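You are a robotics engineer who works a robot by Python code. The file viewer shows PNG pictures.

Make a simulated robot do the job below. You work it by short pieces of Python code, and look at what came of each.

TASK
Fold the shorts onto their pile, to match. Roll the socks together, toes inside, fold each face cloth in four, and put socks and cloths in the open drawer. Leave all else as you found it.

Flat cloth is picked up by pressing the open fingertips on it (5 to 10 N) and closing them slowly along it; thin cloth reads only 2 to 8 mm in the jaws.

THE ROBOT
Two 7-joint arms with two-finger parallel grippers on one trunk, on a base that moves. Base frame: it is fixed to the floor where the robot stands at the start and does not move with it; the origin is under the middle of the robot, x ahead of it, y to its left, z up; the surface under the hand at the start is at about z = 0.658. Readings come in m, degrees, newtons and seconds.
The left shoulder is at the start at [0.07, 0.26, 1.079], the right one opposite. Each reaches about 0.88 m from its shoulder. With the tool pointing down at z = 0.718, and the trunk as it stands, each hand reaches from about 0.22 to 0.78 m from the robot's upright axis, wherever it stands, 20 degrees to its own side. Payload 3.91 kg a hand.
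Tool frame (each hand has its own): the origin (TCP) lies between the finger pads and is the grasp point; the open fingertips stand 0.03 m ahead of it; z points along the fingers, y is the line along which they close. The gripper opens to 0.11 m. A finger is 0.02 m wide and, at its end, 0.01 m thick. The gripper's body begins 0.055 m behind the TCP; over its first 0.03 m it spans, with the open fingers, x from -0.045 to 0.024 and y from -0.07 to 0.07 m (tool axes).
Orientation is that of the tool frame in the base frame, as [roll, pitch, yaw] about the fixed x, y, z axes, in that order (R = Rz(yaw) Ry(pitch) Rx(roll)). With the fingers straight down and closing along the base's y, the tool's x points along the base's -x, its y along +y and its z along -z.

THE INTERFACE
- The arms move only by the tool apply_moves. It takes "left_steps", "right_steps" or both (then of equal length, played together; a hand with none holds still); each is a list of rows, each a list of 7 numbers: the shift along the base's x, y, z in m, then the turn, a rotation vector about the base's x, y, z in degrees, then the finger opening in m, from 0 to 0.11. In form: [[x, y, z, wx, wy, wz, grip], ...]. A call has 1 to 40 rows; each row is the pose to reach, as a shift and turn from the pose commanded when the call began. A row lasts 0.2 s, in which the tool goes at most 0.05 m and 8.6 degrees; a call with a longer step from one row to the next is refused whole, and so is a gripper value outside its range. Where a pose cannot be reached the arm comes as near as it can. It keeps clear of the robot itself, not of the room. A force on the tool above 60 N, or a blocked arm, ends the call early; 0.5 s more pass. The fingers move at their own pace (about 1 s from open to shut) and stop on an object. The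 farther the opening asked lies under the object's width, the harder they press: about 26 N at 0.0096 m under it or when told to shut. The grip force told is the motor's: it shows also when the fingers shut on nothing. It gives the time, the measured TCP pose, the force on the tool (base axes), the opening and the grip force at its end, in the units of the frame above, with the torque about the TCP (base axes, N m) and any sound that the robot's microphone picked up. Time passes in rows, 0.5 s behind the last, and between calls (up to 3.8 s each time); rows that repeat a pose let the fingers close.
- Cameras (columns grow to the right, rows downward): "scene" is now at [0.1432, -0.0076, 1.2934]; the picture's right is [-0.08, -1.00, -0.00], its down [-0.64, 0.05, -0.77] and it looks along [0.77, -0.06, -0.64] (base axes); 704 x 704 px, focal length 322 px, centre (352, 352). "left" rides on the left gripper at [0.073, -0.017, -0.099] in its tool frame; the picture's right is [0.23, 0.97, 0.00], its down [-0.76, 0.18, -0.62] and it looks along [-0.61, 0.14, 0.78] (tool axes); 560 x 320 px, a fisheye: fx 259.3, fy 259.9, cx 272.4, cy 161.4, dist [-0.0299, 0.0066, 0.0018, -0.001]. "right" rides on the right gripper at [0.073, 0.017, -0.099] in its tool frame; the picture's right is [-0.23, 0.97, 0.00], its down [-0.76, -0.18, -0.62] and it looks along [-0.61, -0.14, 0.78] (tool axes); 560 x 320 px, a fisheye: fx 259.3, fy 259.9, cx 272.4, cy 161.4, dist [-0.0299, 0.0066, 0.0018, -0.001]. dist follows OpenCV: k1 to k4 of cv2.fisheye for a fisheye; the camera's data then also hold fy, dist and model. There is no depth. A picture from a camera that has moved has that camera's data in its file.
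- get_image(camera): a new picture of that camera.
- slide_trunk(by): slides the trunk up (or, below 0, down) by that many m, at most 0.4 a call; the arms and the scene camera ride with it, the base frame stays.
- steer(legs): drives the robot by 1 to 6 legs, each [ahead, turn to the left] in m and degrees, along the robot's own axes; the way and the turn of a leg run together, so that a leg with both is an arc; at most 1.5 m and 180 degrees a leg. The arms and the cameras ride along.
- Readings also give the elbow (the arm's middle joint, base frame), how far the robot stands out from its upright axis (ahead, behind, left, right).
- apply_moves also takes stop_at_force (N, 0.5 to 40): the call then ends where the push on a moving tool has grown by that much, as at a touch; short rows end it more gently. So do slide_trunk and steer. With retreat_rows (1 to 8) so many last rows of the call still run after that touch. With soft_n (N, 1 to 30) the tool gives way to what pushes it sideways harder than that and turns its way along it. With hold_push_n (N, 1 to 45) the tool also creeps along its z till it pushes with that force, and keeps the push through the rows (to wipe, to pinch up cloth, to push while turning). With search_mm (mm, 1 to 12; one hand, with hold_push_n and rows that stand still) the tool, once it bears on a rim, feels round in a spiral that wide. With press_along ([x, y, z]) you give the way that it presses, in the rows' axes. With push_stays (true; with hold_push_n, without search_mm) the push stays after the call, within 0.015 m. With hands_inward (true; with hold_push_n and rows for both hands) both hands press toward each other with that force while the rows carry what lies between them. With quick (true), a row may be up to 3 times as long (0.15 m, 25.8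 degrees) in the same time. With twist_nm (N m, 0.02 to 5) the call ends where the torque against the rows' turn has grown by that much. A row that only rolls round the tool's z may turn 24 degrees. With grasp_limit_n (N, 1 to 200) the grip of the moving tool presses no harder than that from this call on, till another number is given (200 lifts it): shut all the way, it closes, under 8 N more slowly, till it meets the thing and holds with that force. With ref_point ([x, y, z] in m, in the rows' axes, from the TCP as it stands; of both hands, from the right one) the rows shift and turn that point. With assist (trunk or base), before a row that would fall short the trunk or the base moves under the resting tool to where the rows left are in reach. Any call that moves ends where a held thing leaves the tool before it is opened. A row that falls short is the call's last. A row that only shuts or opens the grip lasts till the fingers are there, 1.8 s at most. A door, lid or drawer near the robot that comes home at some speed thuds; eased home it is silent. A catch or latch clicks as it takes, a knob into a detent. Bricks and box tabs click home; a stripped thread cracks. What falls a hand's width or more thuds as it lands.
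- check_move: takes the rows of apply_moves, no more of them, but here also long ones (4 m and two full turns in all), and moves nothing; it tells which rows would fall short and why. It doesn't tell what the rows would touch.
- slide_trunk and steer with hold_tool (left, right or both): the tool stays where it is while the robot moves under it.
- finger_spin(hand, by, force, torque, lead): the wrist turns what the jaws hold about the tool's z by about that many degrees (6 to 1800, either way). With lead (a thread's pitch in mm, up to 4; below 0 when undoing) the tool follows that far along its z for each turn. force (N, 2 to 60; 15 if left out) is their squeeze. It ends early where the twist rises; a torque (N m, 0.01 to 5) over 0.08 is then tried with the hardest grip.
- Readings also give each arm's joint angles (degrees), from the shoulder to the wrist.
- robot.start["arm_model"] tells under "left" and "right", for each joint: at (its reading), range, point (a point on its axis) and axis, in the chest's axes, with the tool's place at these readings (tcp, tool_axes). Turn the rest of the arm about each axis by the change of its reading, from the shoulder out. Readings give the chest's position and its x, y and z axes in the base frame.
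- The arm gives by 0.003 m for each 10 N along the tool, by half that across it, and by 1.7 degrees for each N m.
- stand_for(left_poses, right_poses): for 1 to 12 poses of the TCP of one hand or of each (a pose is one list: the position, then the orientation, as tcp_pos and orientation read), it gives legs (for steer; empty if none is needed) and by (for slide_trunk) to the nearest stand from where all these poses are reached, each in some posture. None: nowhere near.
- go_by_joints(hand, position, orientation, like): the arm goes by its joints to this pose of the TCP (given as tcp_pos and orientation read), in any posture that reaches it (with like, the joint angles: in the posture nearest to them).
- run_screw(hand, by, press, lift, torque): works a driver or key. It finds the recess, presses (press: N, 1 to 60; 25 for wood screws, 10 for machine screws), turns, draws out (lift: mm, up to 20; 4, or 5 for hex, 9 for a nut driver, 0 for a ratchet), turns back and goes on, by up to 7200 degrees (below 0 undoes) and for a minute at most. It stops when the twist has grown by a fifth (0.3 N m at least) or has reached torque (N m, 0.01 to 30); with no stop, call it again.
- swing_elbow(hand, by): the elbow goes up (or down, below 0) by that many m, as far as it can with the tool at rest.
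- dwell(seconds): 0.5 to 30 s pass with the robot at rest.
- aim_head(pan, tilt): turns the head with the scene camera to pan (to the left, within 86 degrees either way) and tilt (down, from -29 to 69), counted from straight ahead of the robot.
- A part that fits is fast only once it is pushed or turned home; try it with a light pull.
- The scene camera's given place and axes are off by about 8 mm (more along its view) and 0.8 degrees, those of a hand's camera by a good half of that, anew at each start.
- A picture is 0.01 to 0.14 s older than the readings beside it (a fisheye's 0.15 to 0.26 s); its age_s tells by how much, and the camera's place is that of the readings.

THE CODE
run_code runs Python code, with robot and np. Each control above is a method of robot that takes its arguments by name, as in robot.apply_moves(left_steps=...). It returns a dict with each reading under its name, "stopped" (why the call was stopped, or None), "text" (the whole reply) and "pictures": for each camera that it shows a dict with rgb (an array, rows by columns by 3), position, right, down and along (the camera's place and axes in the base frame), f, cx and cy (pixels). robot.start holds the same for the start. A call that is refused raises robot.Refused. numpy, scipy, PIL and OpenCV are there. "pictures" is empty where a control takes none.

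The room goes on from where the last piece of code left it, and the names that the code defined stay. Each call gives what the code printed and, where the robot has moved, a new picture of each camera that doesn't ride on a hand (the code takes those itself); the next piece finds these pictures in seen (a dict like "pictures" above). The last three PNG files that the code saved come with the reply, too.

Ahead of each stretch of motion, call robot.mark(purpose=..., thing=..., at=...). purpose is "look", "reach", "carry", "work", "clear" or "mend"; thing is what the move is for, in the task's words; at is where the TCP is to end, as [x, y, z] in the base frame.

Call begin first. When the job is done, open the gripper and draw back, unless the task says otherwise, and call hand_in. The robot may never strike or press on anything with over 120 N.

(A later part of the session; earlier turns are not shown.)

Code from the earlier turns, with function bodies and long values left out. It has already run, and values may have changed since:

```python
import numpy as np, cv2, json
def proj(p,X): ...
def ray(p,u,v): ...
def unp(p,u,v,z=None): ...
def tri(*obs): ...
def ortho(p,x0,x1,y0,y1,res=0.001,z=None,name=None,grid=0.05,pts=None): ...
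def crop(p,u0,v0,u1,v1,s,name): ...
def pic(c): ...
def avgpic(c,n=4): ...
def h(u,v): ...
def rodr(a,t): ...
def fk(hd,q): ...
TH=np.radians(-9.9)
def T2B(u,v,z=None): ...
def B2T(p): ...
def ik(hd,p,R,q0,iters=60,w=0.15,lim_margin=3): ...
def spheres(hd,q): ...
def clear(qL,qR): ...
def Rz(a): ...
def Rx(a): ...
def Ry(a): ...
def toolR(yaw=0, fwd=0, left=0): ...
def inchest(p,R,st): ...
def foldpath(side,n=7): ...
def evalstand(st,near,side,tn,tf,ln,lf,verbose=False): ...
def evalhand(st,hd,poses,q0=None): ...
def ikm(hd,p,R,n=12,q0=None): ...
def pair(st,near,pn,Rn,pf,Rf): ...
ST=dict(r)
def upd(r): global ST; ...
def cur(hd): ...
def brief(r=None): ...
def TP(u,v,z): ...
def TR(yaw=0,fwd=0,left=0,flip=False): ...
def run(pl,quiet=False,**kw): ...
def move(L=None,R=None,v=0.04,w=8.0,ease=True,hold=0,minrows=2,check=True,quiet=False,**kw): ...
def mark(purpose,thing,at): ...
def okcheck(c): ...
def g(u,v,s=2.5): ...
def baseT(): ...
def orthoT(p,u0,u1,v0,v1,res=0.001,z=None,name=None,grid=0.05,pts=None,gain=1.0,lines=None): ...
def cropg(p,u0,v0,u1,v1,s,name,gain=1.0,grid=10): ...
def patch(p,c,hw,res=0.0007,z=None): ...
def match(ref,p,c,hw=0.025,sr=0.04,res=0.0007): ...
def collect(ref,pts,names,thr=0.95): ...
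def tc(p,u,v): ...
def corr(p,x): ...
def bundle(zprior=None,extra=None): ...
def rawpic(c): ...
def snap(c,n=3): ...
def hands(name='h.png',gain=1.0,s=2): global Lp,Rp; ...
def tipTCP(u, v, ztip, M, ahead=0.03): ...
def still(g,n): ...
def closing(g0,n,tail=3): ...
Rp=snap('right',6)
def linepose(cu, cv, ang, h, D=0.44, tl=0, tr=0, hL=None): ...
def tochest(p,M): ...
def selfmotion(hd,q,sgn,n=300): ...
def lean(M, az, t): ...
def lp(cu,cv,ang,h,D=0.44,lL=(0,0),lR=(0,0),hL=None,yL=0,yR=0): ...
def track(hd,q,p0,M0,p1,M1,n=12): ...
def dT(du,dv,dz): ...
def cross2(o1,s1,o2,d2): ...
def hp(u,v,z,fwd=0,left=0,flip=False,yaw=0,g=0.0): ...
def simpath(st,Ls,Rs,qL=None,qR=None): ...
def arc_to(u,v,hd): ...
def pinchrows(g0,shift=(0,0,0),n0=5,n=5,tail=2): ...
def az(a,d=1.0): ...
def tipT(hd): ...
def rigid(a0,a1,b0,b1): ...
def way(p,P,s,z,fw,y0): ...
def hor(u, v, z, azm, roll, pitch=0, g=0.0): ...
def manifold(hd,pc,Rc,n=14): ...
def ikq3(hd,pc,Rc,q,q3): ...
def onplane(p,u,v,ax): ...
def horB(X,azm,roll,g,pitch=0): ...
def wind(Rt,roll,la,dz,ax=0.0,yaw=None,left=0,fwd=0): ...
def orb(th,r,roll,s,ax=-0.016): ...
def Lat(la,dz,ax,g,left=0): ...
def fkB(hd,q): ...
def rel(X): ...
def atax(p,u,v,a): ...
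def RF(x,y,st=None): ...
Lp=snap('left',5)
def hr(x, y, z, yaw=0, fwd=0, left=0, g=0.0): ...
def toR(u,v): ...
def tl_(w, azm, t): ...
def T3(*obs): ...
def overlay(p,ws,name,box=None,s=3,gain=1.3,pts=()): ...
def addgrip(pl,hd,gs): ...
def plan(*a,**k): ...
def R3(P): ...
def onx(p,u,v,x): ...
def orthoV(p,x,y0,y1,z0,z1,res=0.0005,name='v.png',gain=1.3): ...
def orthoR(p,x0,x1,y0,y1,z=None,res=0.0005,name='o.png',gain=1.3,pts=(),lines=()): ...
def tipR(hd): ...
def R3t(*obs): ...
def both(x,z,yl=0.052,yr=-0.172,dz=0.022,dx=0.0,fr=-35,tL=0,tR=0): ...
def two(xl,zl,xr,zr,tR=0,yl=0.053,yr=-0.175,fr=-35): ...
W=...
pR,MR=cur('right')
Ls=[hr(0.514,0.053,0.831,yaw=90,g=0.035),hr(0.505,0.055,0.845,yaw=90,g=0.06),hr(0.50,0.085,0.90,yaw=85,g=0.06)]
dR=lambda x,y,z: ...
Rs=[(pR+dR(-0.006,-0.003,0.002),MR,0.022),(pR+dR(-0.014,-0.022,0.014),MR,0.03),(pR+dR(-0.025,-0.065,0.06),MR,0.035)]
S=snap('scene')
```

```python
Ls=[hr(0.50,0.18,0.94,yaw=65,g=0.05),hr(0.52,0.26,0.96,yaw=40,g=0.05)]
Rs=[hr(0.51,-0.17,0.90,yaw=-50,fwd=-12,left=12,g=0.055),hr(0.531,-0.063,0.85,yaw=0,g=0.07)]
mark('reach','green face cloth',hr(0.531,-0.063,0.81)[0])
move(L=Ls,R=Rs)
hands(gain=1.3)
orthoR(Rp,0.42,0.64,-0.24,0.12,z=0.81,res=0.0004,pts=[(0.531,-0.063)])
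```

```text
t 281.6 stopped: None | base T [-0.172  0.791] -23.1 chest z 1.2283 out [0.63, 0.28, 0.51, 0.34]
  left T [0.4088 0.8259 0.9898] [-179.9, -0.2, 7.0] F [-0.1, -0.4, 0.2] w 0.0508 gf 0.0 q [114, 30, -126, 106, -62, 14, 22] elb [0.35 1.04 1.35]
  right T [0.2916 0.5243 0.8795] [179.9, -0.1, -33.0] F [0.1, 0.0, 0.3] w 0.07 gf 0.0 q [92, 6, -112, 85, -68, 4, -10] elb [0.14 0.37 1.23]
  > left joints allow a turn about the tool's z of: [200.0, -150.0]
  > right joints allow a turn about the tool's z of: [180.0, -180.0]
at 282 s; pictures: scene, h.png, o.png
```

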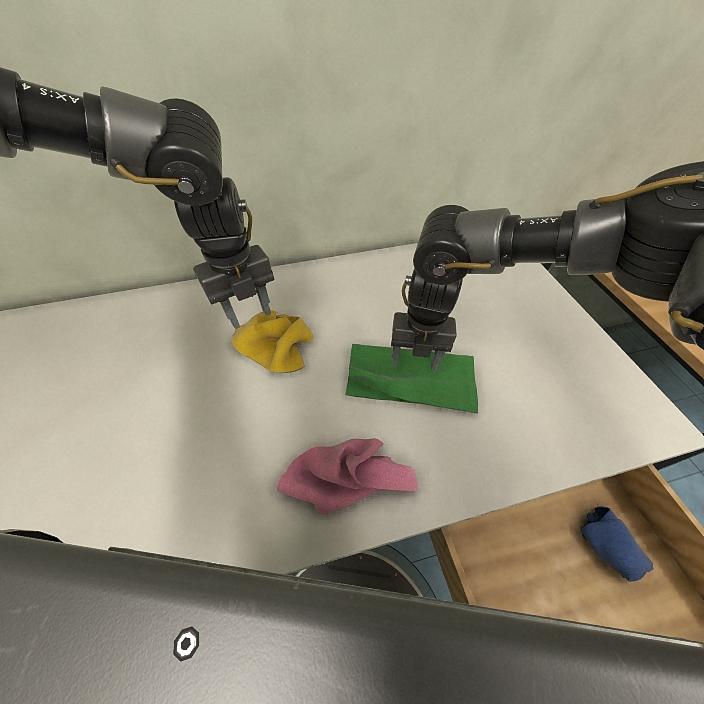

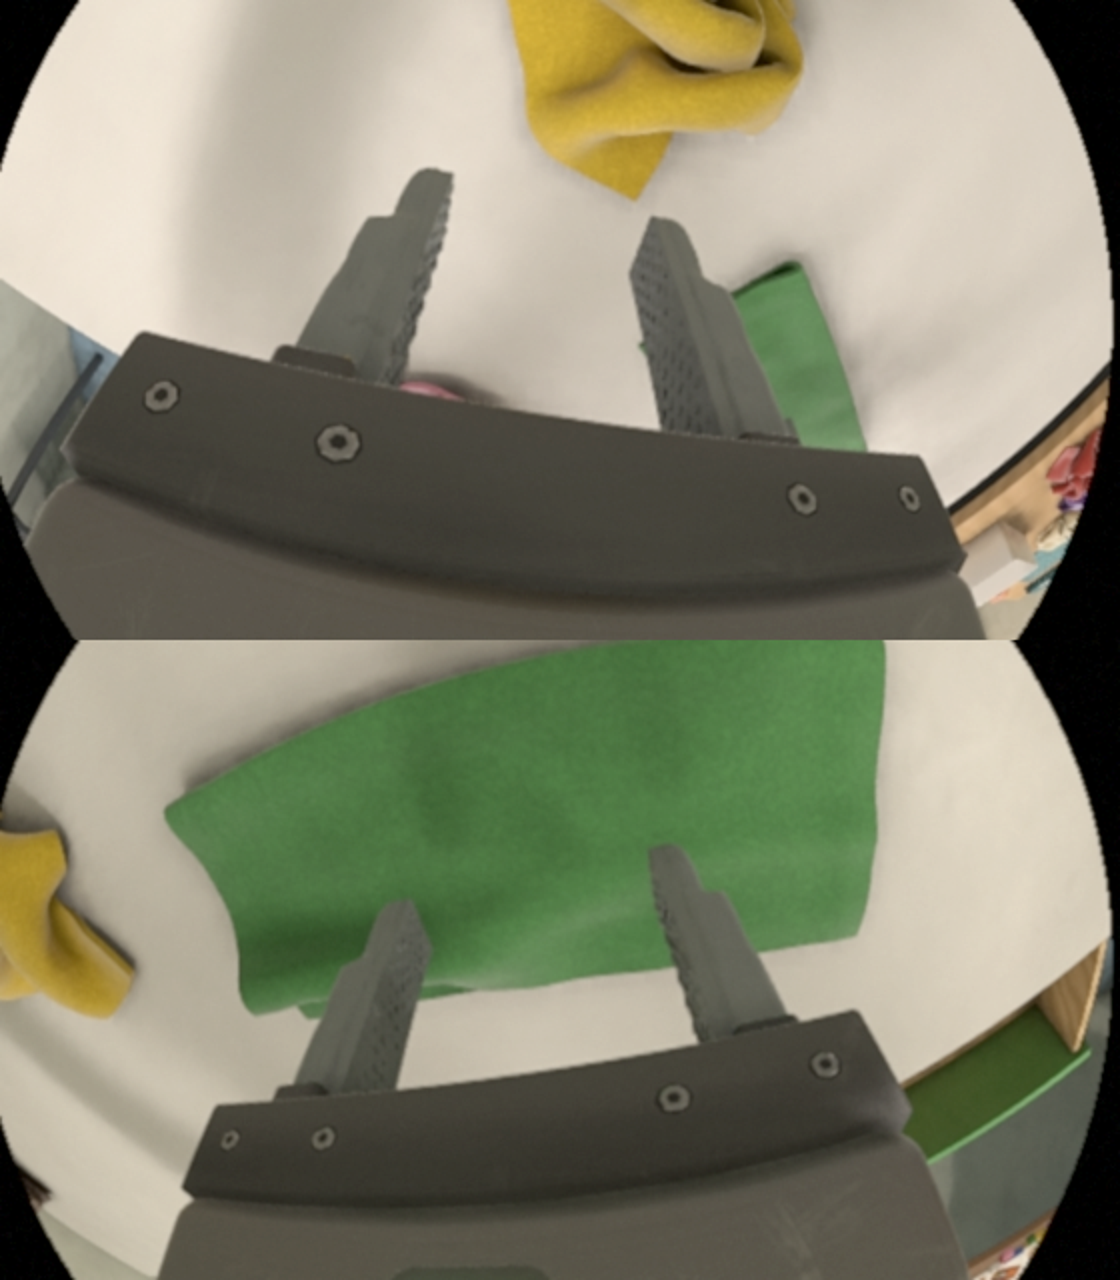

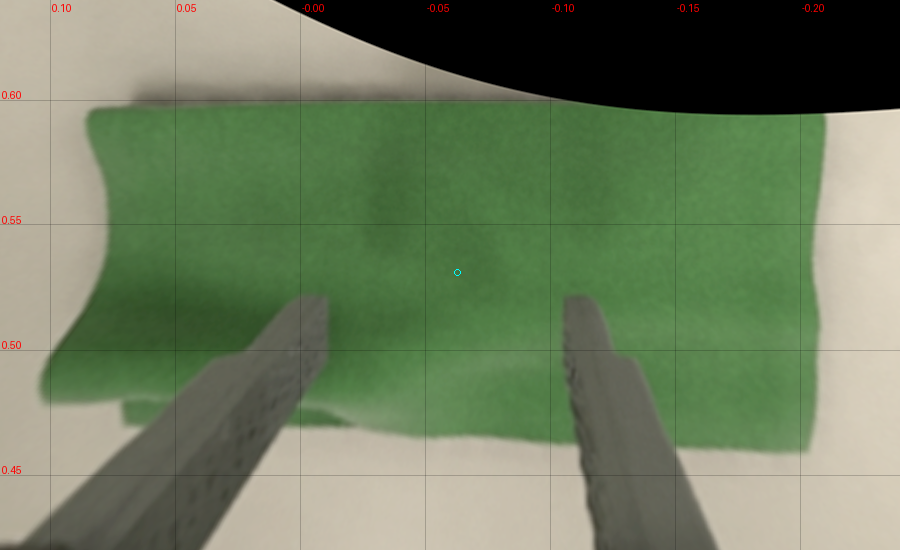

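```python
Ly1=Lp
mark('reach','green face cloth',hr(0.532,-0.064,0.81)[0])
move(R=[hr(0.532,-0.064,0.818,g=0.07)],v=0.015,quiet=True)
run(dict(right_steps=pinchrows(0.07,n0=5,n=7)),hold_push_n=8)
hands(gain=1.3)
S=snap('scene'); orthoR(S,0.40,0.72,-0.28,0.14,z=0.81,res=0.0004)
```

```text
t 286.6 stopped: None | base T [-0.172  0.791] -23.1 chest z 1.2283 out [0.63, 0.28, 0.51, 0.34]
  left T [0.4081 0.8263 0.9901] [-179.9, -0.2, 7.0] F [0.0, -0.4, 0.2] w 0.0508 gf 0.1 q [114, 30, -126, 106, -62, 14, 22] elb [0.35 1.04 1.35]
  right T [0.2924 0.5244 0.8364] [179.9, -0.2, -32.9] F [0.3, 0.9, 8.0] w 0.0098 gf 26.0 q [88, 5, -114, 81, -65, 1, -13] elb [0.14 0.38 1.2 ]
  > right joints allow a turn about the tool's z of: [190.0, -170.0]
at 287 s; pictures: scene, h.png, o.png
```

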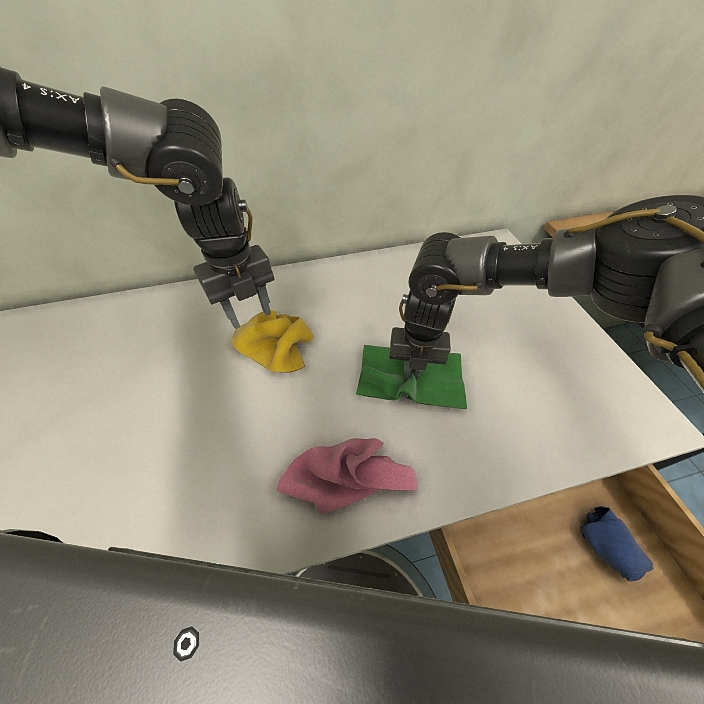

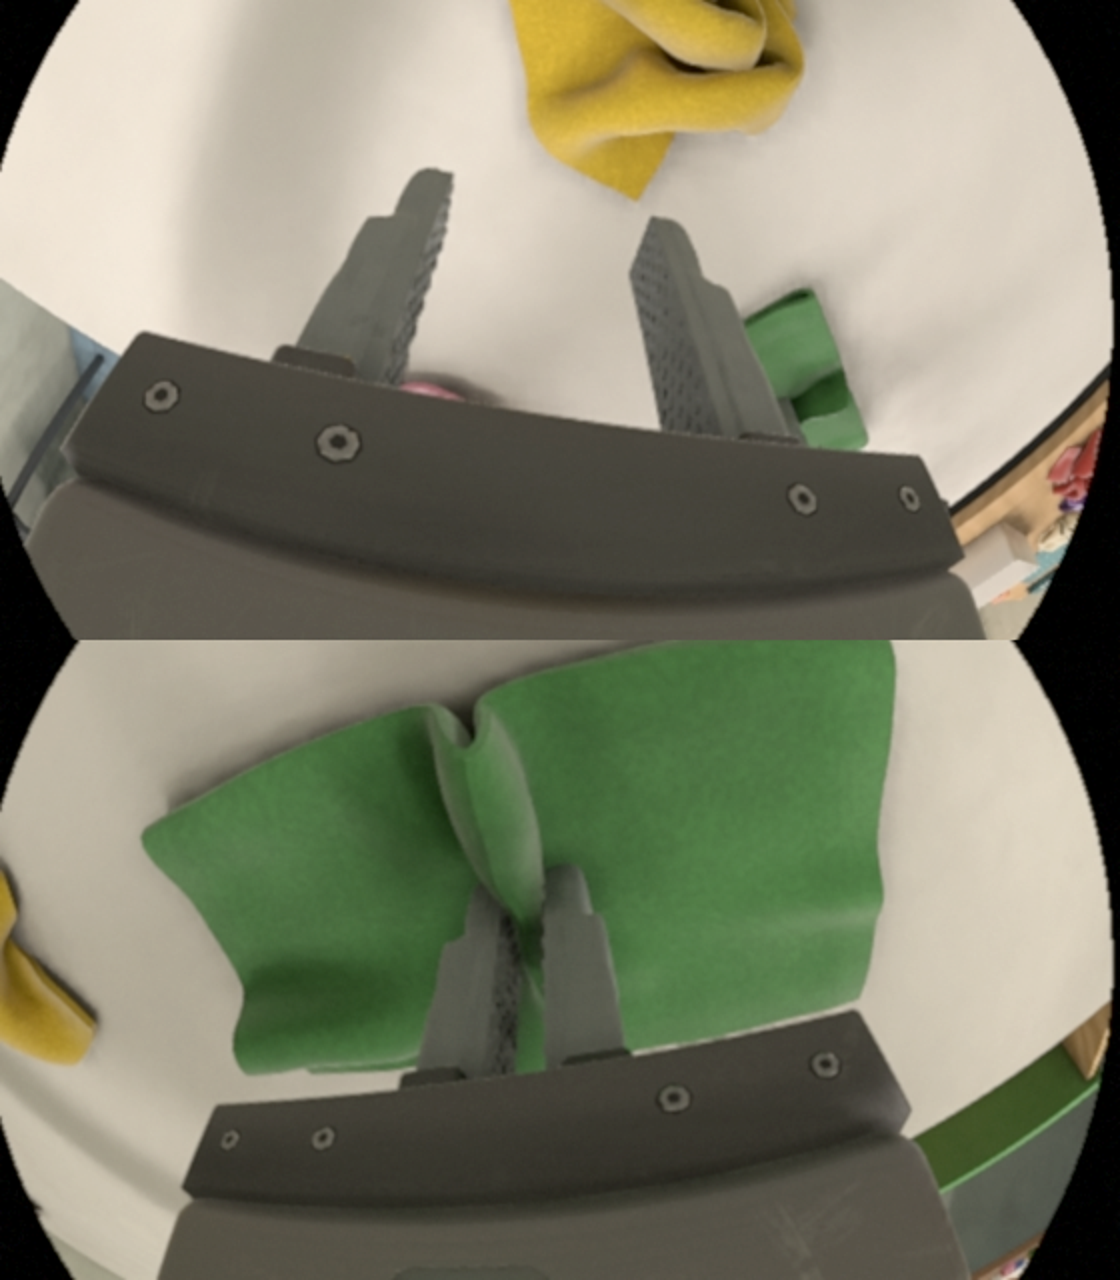

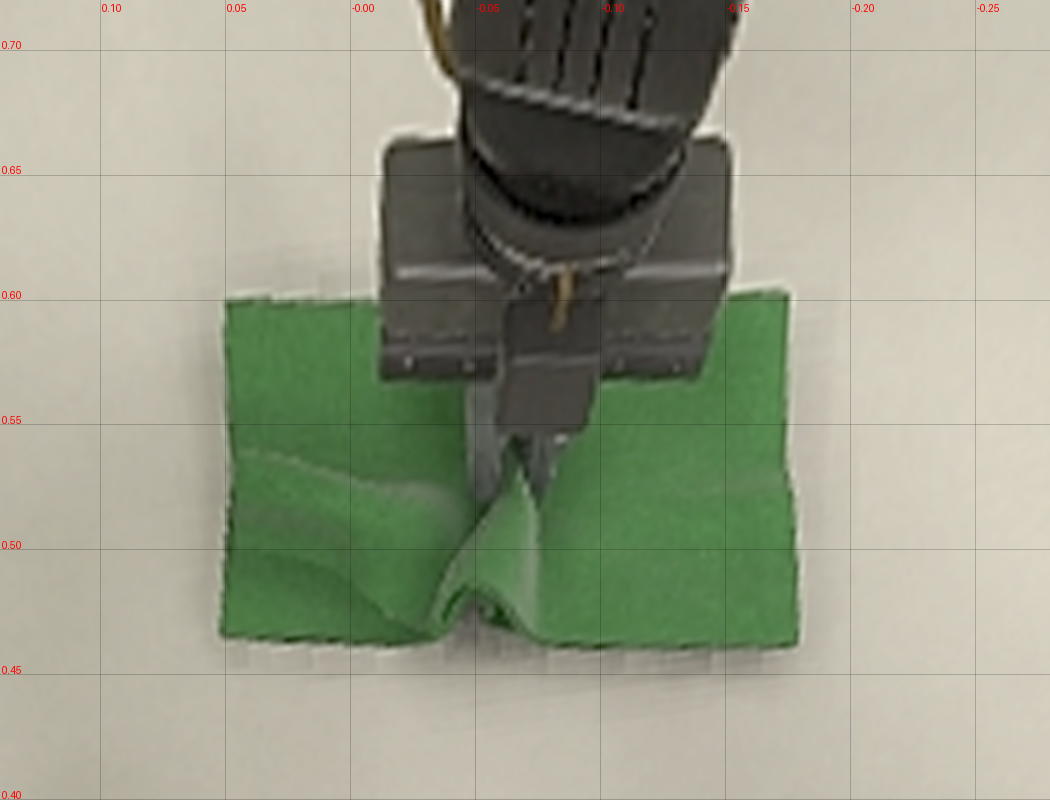

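```python
Rs=[hr(0.532,-0.064,0.88),hr(0.525,-0.075,0.935,yaw=8),hr(0.49,-0.12,0.96,yaw=35)]
mark('work','green face cloth',Rs[-1][0])
move(R=Rs,v=0.022)
hands(gain=1.3)
S=snap('scene',2); cropg(S,380,300,530,450,7,'s.png',gain=1.4,grid=0)
```

```text
t 289.2 stopped: None | base T [-0.172  0.791] -23.1 chest z 1.2273 out [0.59, 0.28, 0.51, 0.41]
  left T [0.4087 0.8257 0.9898] [-179.9, -0.2, 7.0] F [0.2, -0.3, 0.2] w 0.0508 gf 0.0 q [114, 30, -126, 106, -63, 14, 22] elb [0.35 1.04 1.35]
  right T [0.2309 0.4872 0.9874] [-179.7, 0.4, 1.7] F [0.2, 0.3, -0.3] w 0.0084 gf 22.5 q [108, 16, -113, 107, -68, 12, -35] elb [0.09 0.31 1.33]
  > right joints allow a turn about the tool's z of: [210.0, -140.0]
at 290 s; pictures: scene, h.png, s.png
```

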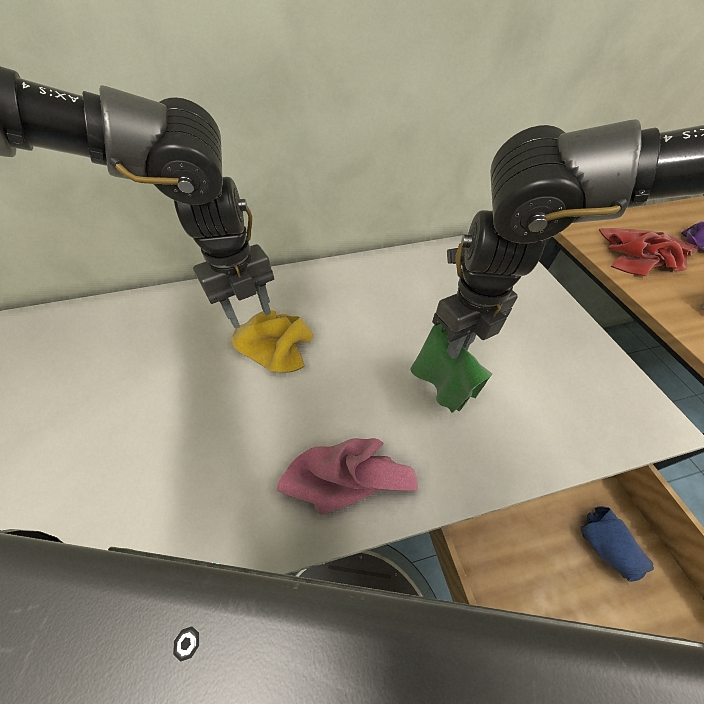

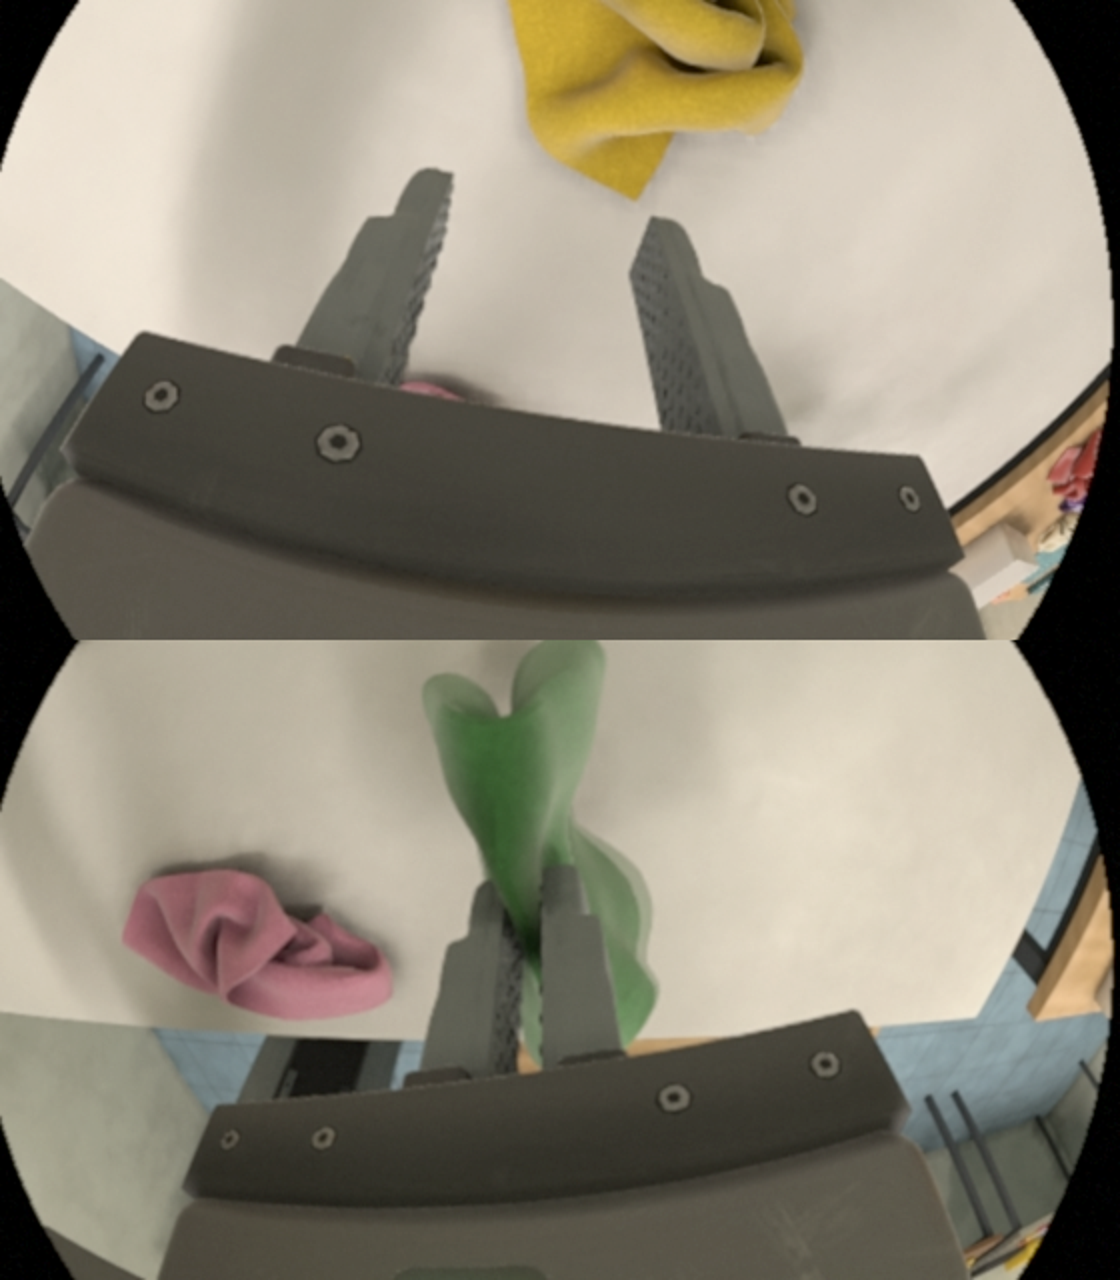

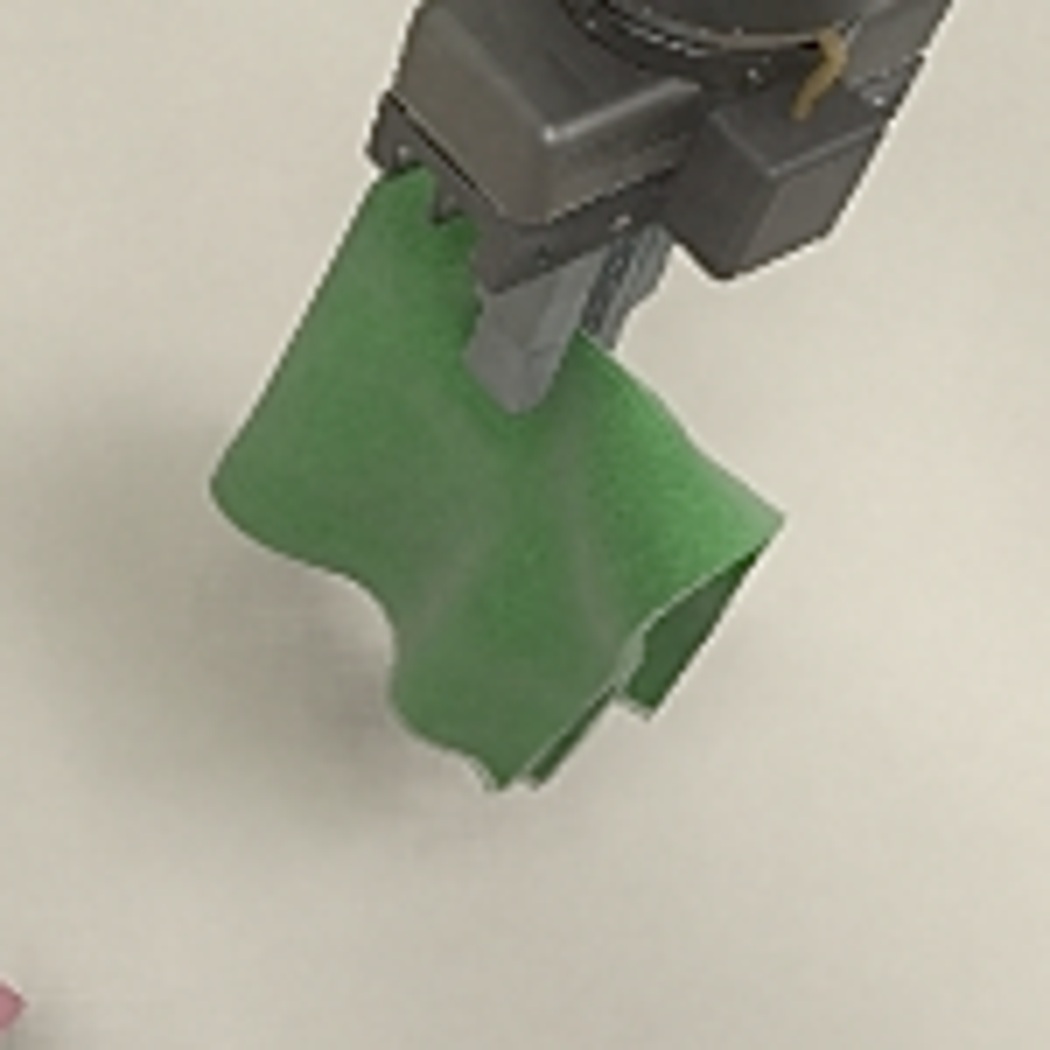

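```python
mark('carry','green face cloth',TP(-0.222,0.28,0.71))
r=upd(robot.steer(legs=[[-0.05,-38]])); brief()
hands(gain=1.3)
S=snap('scene',3); orthoT(S,-0.36,0.06,0.08,0.66,res=0.0006,z=0.658,name='o1.png')
qR=np.array(ST['right_joint angles'],float); qL=np.array(ST['left_joint angles'],float); st=(*baseT(),ST['chest position'][2])
Rs=[hp(-0.16,0.42,0.92,flip=True,yaw=-10,left=5),hp(-0.22,0.46,0.84,flip=True,left=12),hp(-0.222,0.46,0.785,flip=True,left=15),hp(-0.222,0.39,0.76,flip=True,left=20),hp(-0.222,0.285,0.68,flip=True,left=28)]
print((Rz(-np.degrees(TH))@Rs[-1][1][:,2]).round(2))
simpath(st,[None]*5,Rs,qL,qR)
```

```text
t 293.0 stopped: None | base T [-0.211  0.825] -60.4 chest z 1.2273 out [0.59, 0.28, 0.51, 0.41]
  left T [0.271  0.4979 0.9894] [-180.0, 0.0, -31.0] F [-0.1, -0.4, 0.3] w 0.0508 gf 0.1 q [114, 30, -126, 106, -62, 14, 22] elb [0.35 0.7  1.35]
  right T [-0.0756  0.3376  0.9872] [-179.9, 0.1, -35.7] F [0.1, 0.0, -0.4] w 0.0084 gf 22.6 q [108, 16, -112, 107, -68, 12, -35] elb [-0.29  0.29  1.33]
[-0.    0.47 -0.88]
 r [104, 24, -113, 131, -65, 2, -36] e0.000/0 d0.347 elb[-0.34  0.27  1.3 ] [0.278 0.174]
 r [91, 31, -119, 134, -60, -9, -53] e0.000/0 d0.335 elb[-0.38  0.26  1.22] [0.342 0.12 ]
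 r [83, 32, -121, 125, -57, -10, -63] e0.000/0 d0.374 elb[-0.39  0.26  1.17] [0.362 0.125]
 r [83, 35, -121, 107, -55, 4, -82] e0.000/0 d0.451 elb[-0.42  0.26  1.17] [0.387 0.198]
 r [74, 24, -128, 61, -53, 33, -109] e0.000/0 d0.603 elb[-0.35  0.28  1.11] [0.447 0.217]
at 294 s; pictures: scene, h.png, o1.png
```

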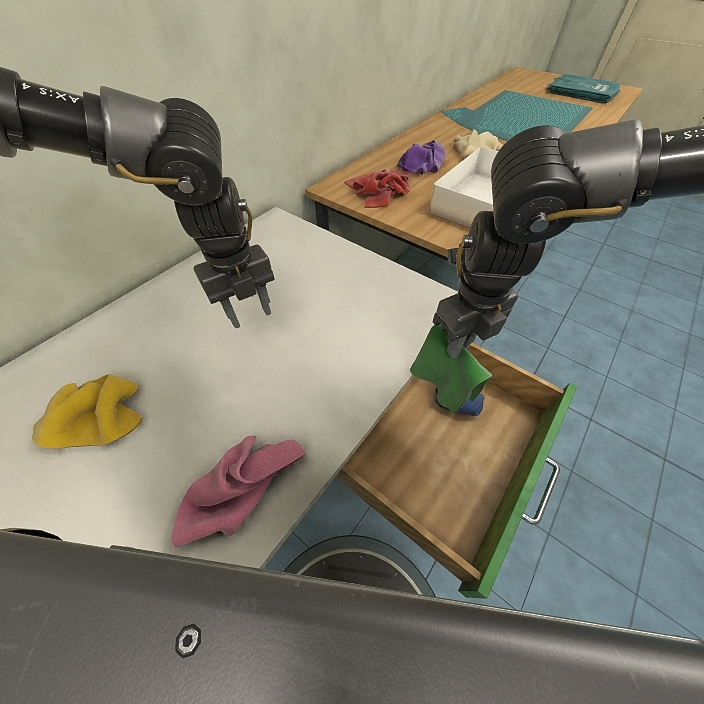

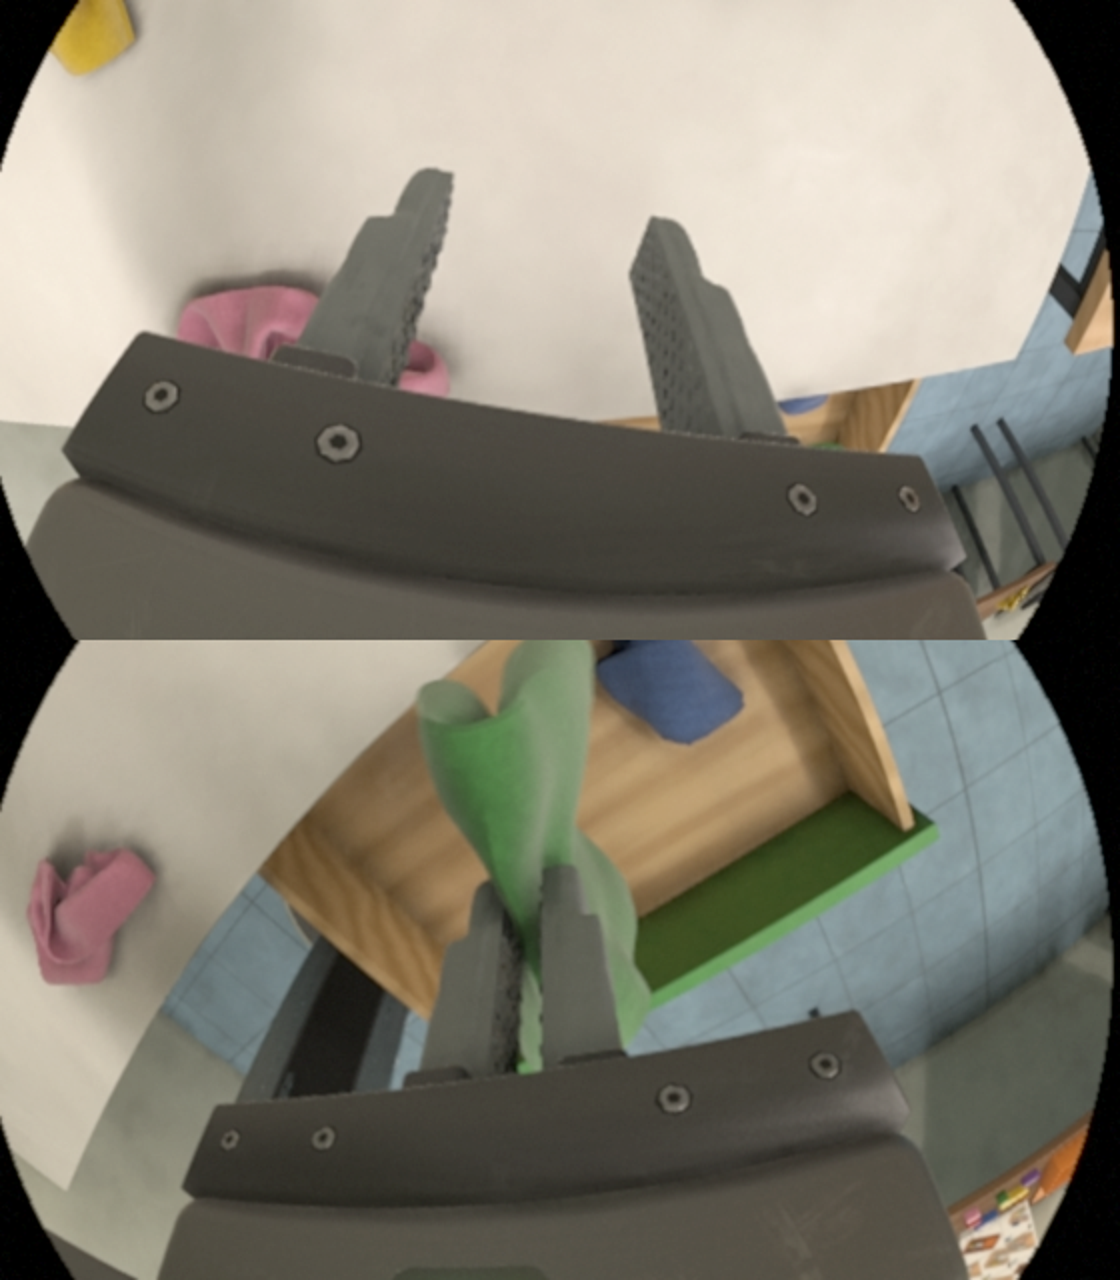

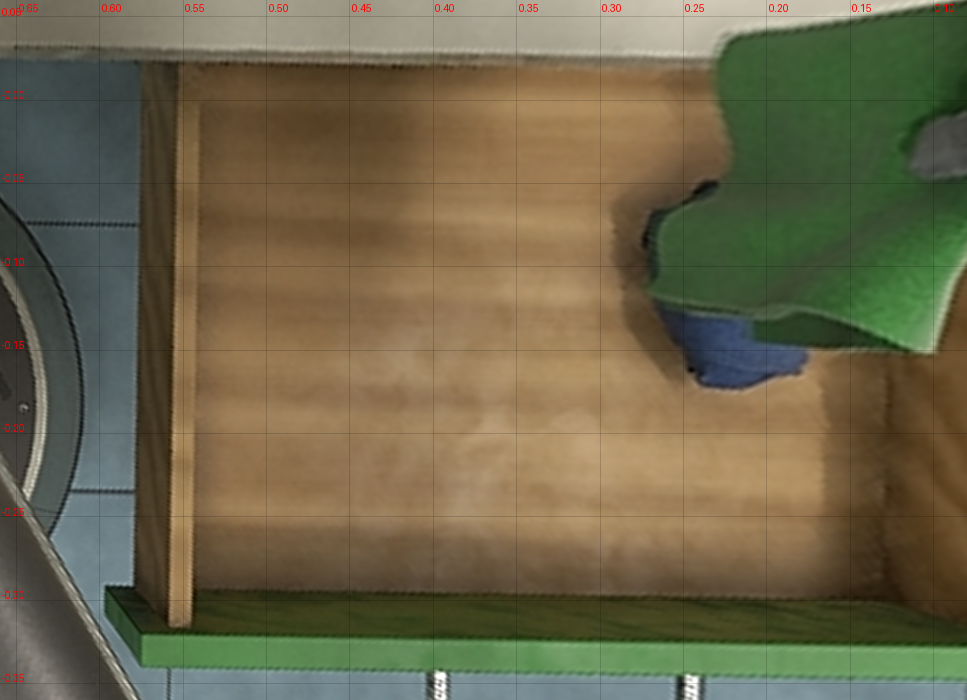

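```python
Rs=[hp(-0.15,0.41,0.93,flip=True,yaw=-12,left=5),hp(-0.212,0.475,0.85,flip=True,left=12),hp(-0.218,0.48,0.795,flip=True,left=15),hp(-0.218,0.455,0.768,flip=True,left=17),hp(-0.218,0.41,0.75,flip=True,left=20),hp(-0.218,0.36,0.727,flip=True,left=23)]
mark('carry','green face cloth',hp(-0.218,0.285,0.68,flip=True,left=28)[0])
move(R=Rs,v=0.025)
hands(gain=1.3)
S=snap('scene',3); cropg(S,400,380,570,550,6,'s.png',gain=1.4,grid=0)
```

```text
t 298.7 stopped: None | base T [-0.211  0.825] -60.4 chest z 1.228 out [0.59, 0.28, 0.51, 0.53]
  left T [0.2713 0.4983 0.9894] [-180.0, 0.0, -31.0] F [-0.3, -0.1, 0.4] w 0.0508 gf 0.1 q [114, 30, -126, 106, -62, 14, 22] elb [0.35 0.7  1.35]
  right T [-0.2181  0.3485  0.7544] [-157.2, -0.1, -9.9] F [0.1, 0.1, -0.1] w 0.0084 gf 21.8 q [79, 33, -121, 94, -53, 11, -91] elb [-0.4   0.26  1.15]
  > right joints allow a turn about the tool's z of: [270.0, -90.0]
at 299 s; pictures: scene, h.png, s.png
```

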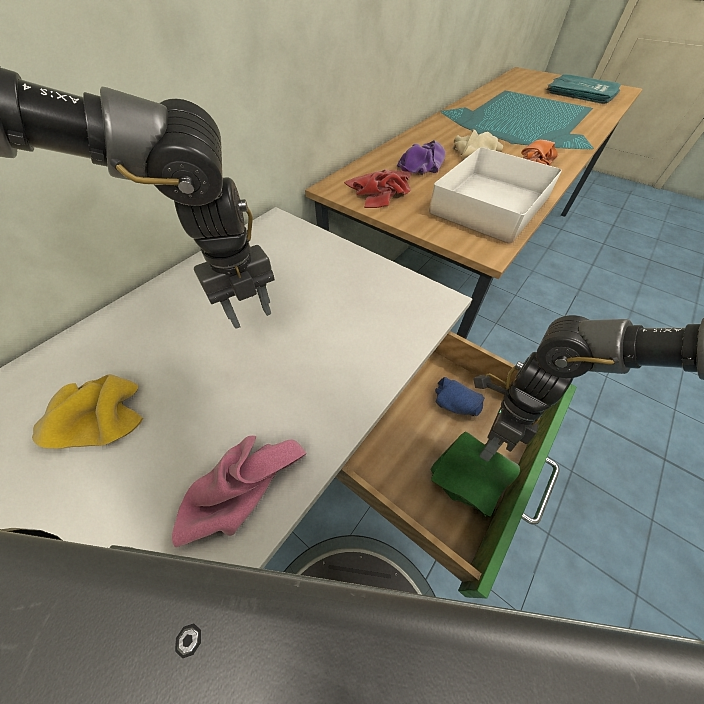

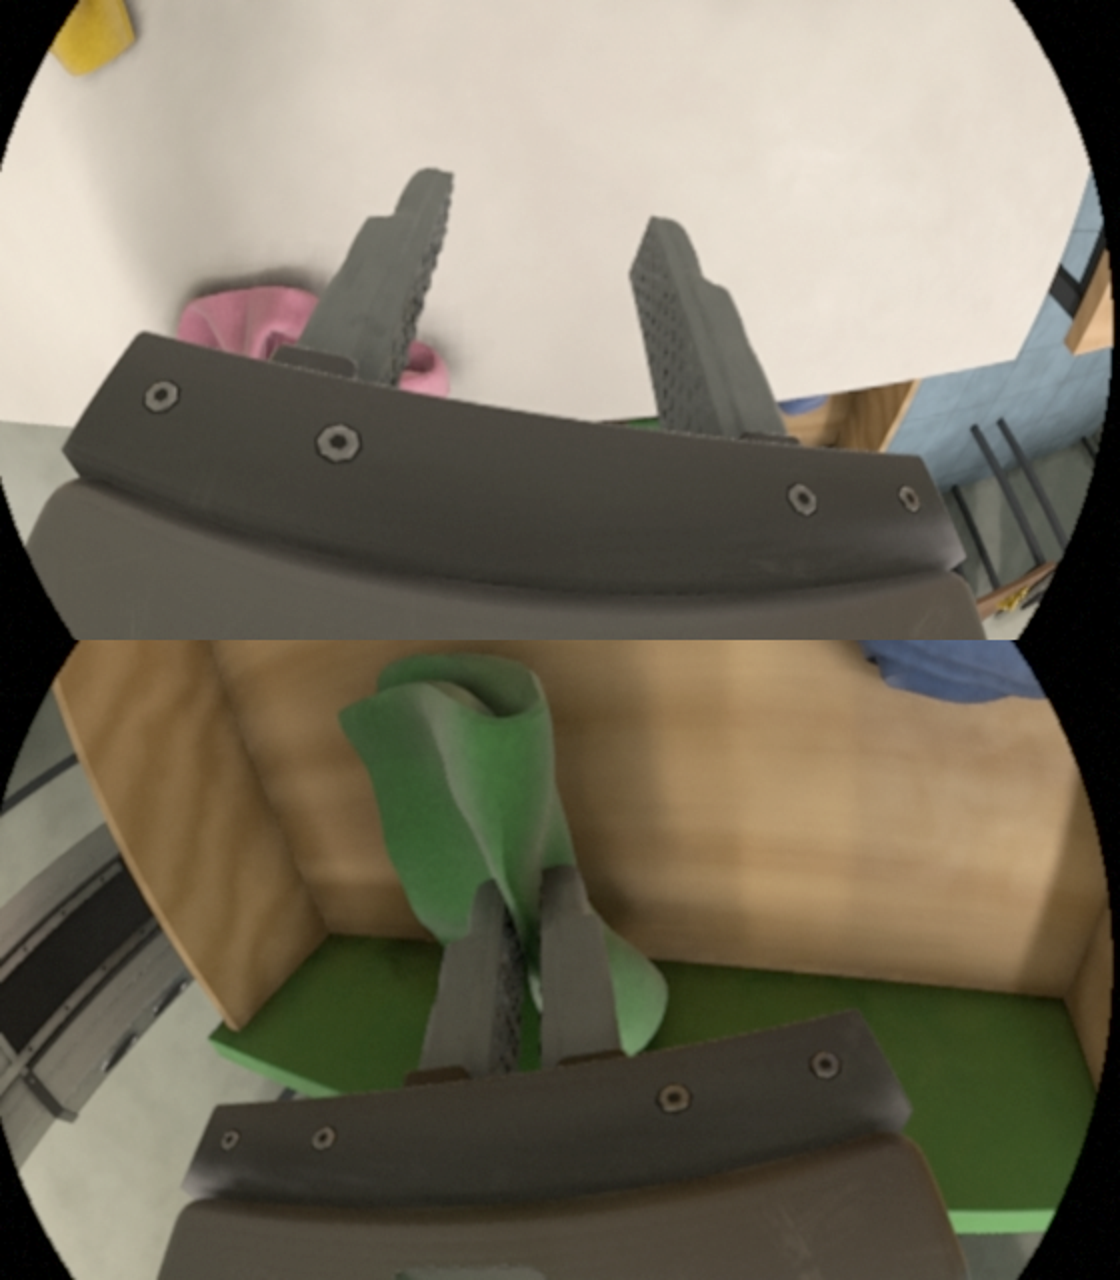

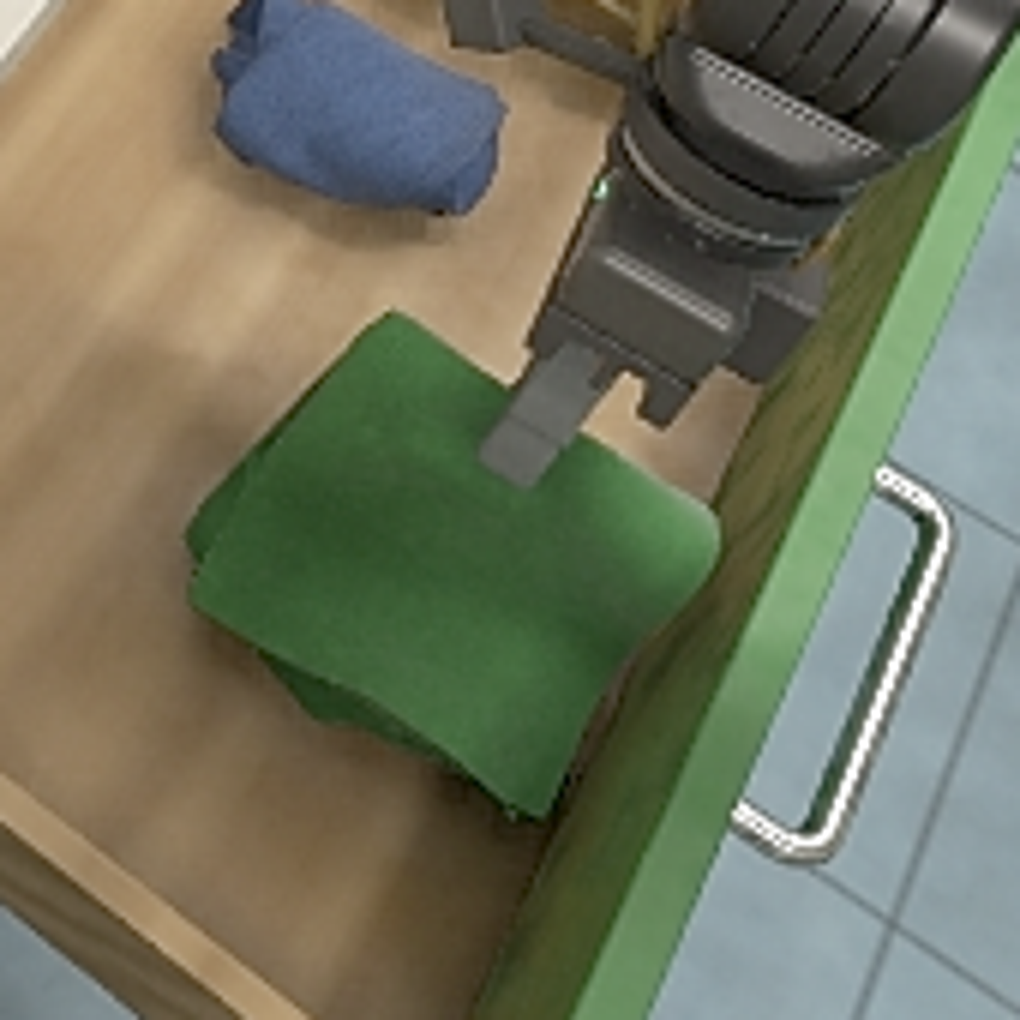

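```python
Rp=snap('right',5); cropg(Rp,150,0,350,220,5,'c.png',gain=1.9,grid=0)
S=snap('scene',8); cropg(S,420,420,530,530,9,'s.png',gain=1.9,grid=0)
```

```text
at 299 s; pictures: c.png, s.png
```

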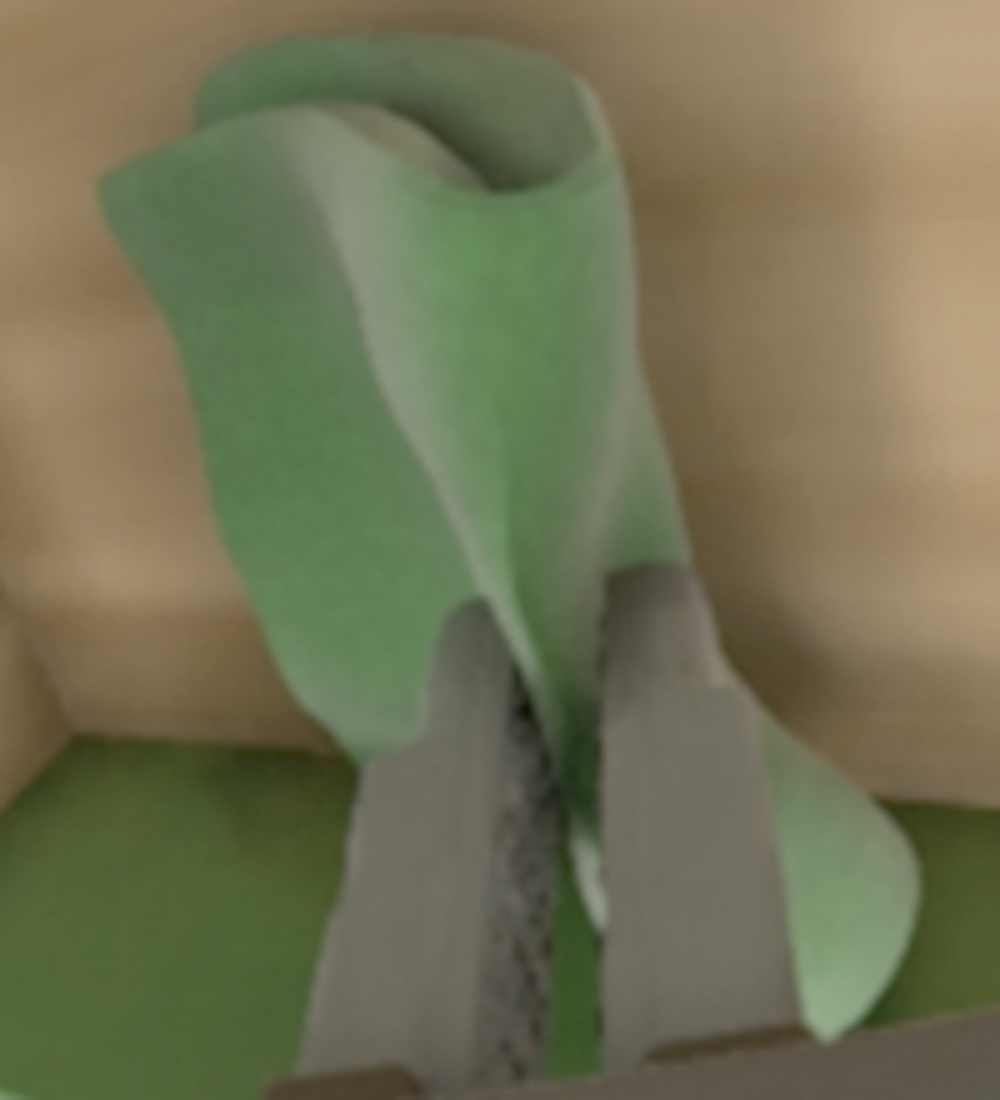

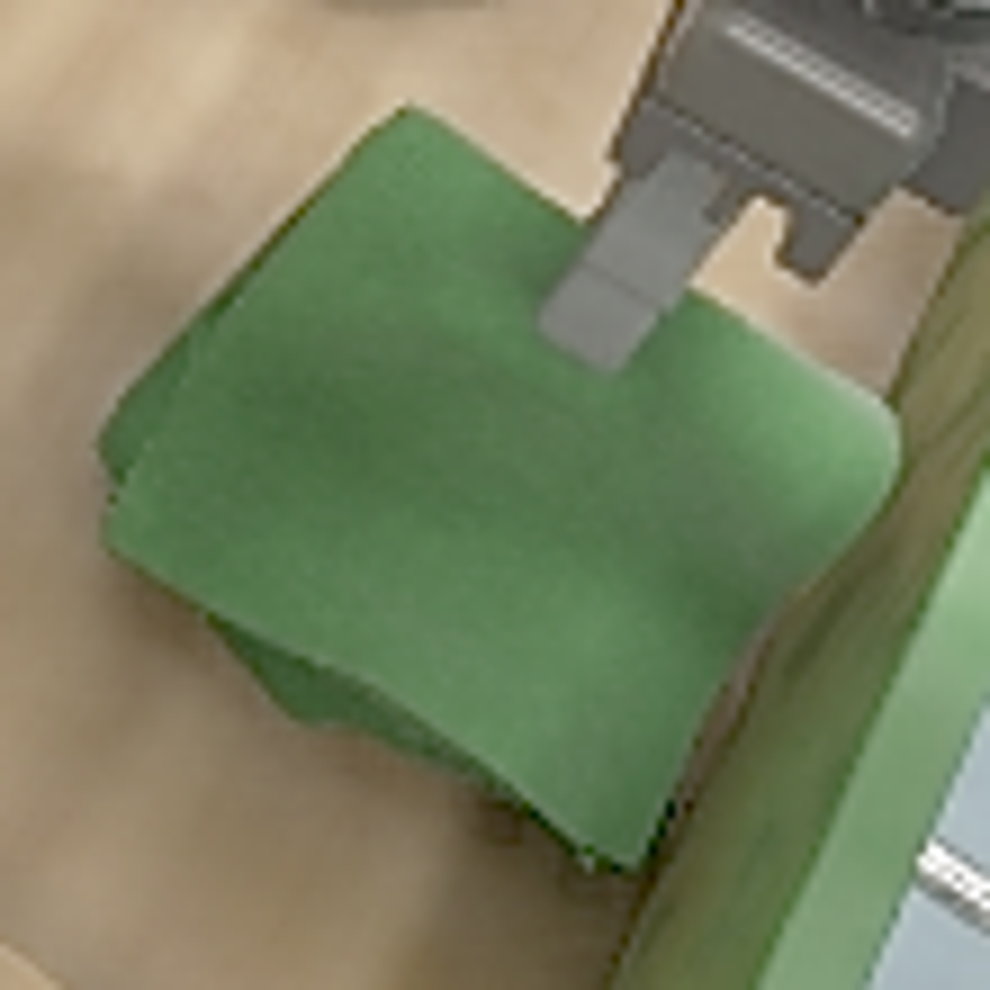

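```python
Rs=[hp(-0.218,0.33,0.712,flip=True,left=25),hp(-0.218,0.30,0.695,flip=True,left=27),hp(-0.218,0.283,0.686,flip=True,left=28)]
mark('carry','green face cloth',Rs[-1][0])
move(R=Rs,v=0.015)
Rp=snap('right',3); cropg(Rp,90,0,390,220,3.5,'c.png',gain=1.7,grid=0)
S=snap('scene',6); cropg(S,420,390,550,520,8,'s.png',gain=1.9,grid=0)
```

```text
t 300.8 stopped: None | base T [-0.211  0.825] -60.4 chest z 1.228 out [0.62, 0.28, 0.51, 0.47]
  left T [0.2715 0.4982 0.9893] [-180.0, 0.0, -31.0] F [0.0, -0.2, 0.2] w 0.0508 gf 0.1 q [114, 30, -126, 106, -62, 14, 22] elb [0.35 0.7  1.35]
  right T [-0.2177  0.2689  0.7127] [-151.8, 0.1, -9.9] F [0.1, 0.1, 0.0] w 0.0084 gf 22.5 q [75, 24, -128, 61, -54, 34, -109] elb [-0.35  0.28  1.12]
  > right joints allow a turn about the tool's z of: [300.0, -70.0]
at 301 s; pictures: scene, c.png, s.png
```

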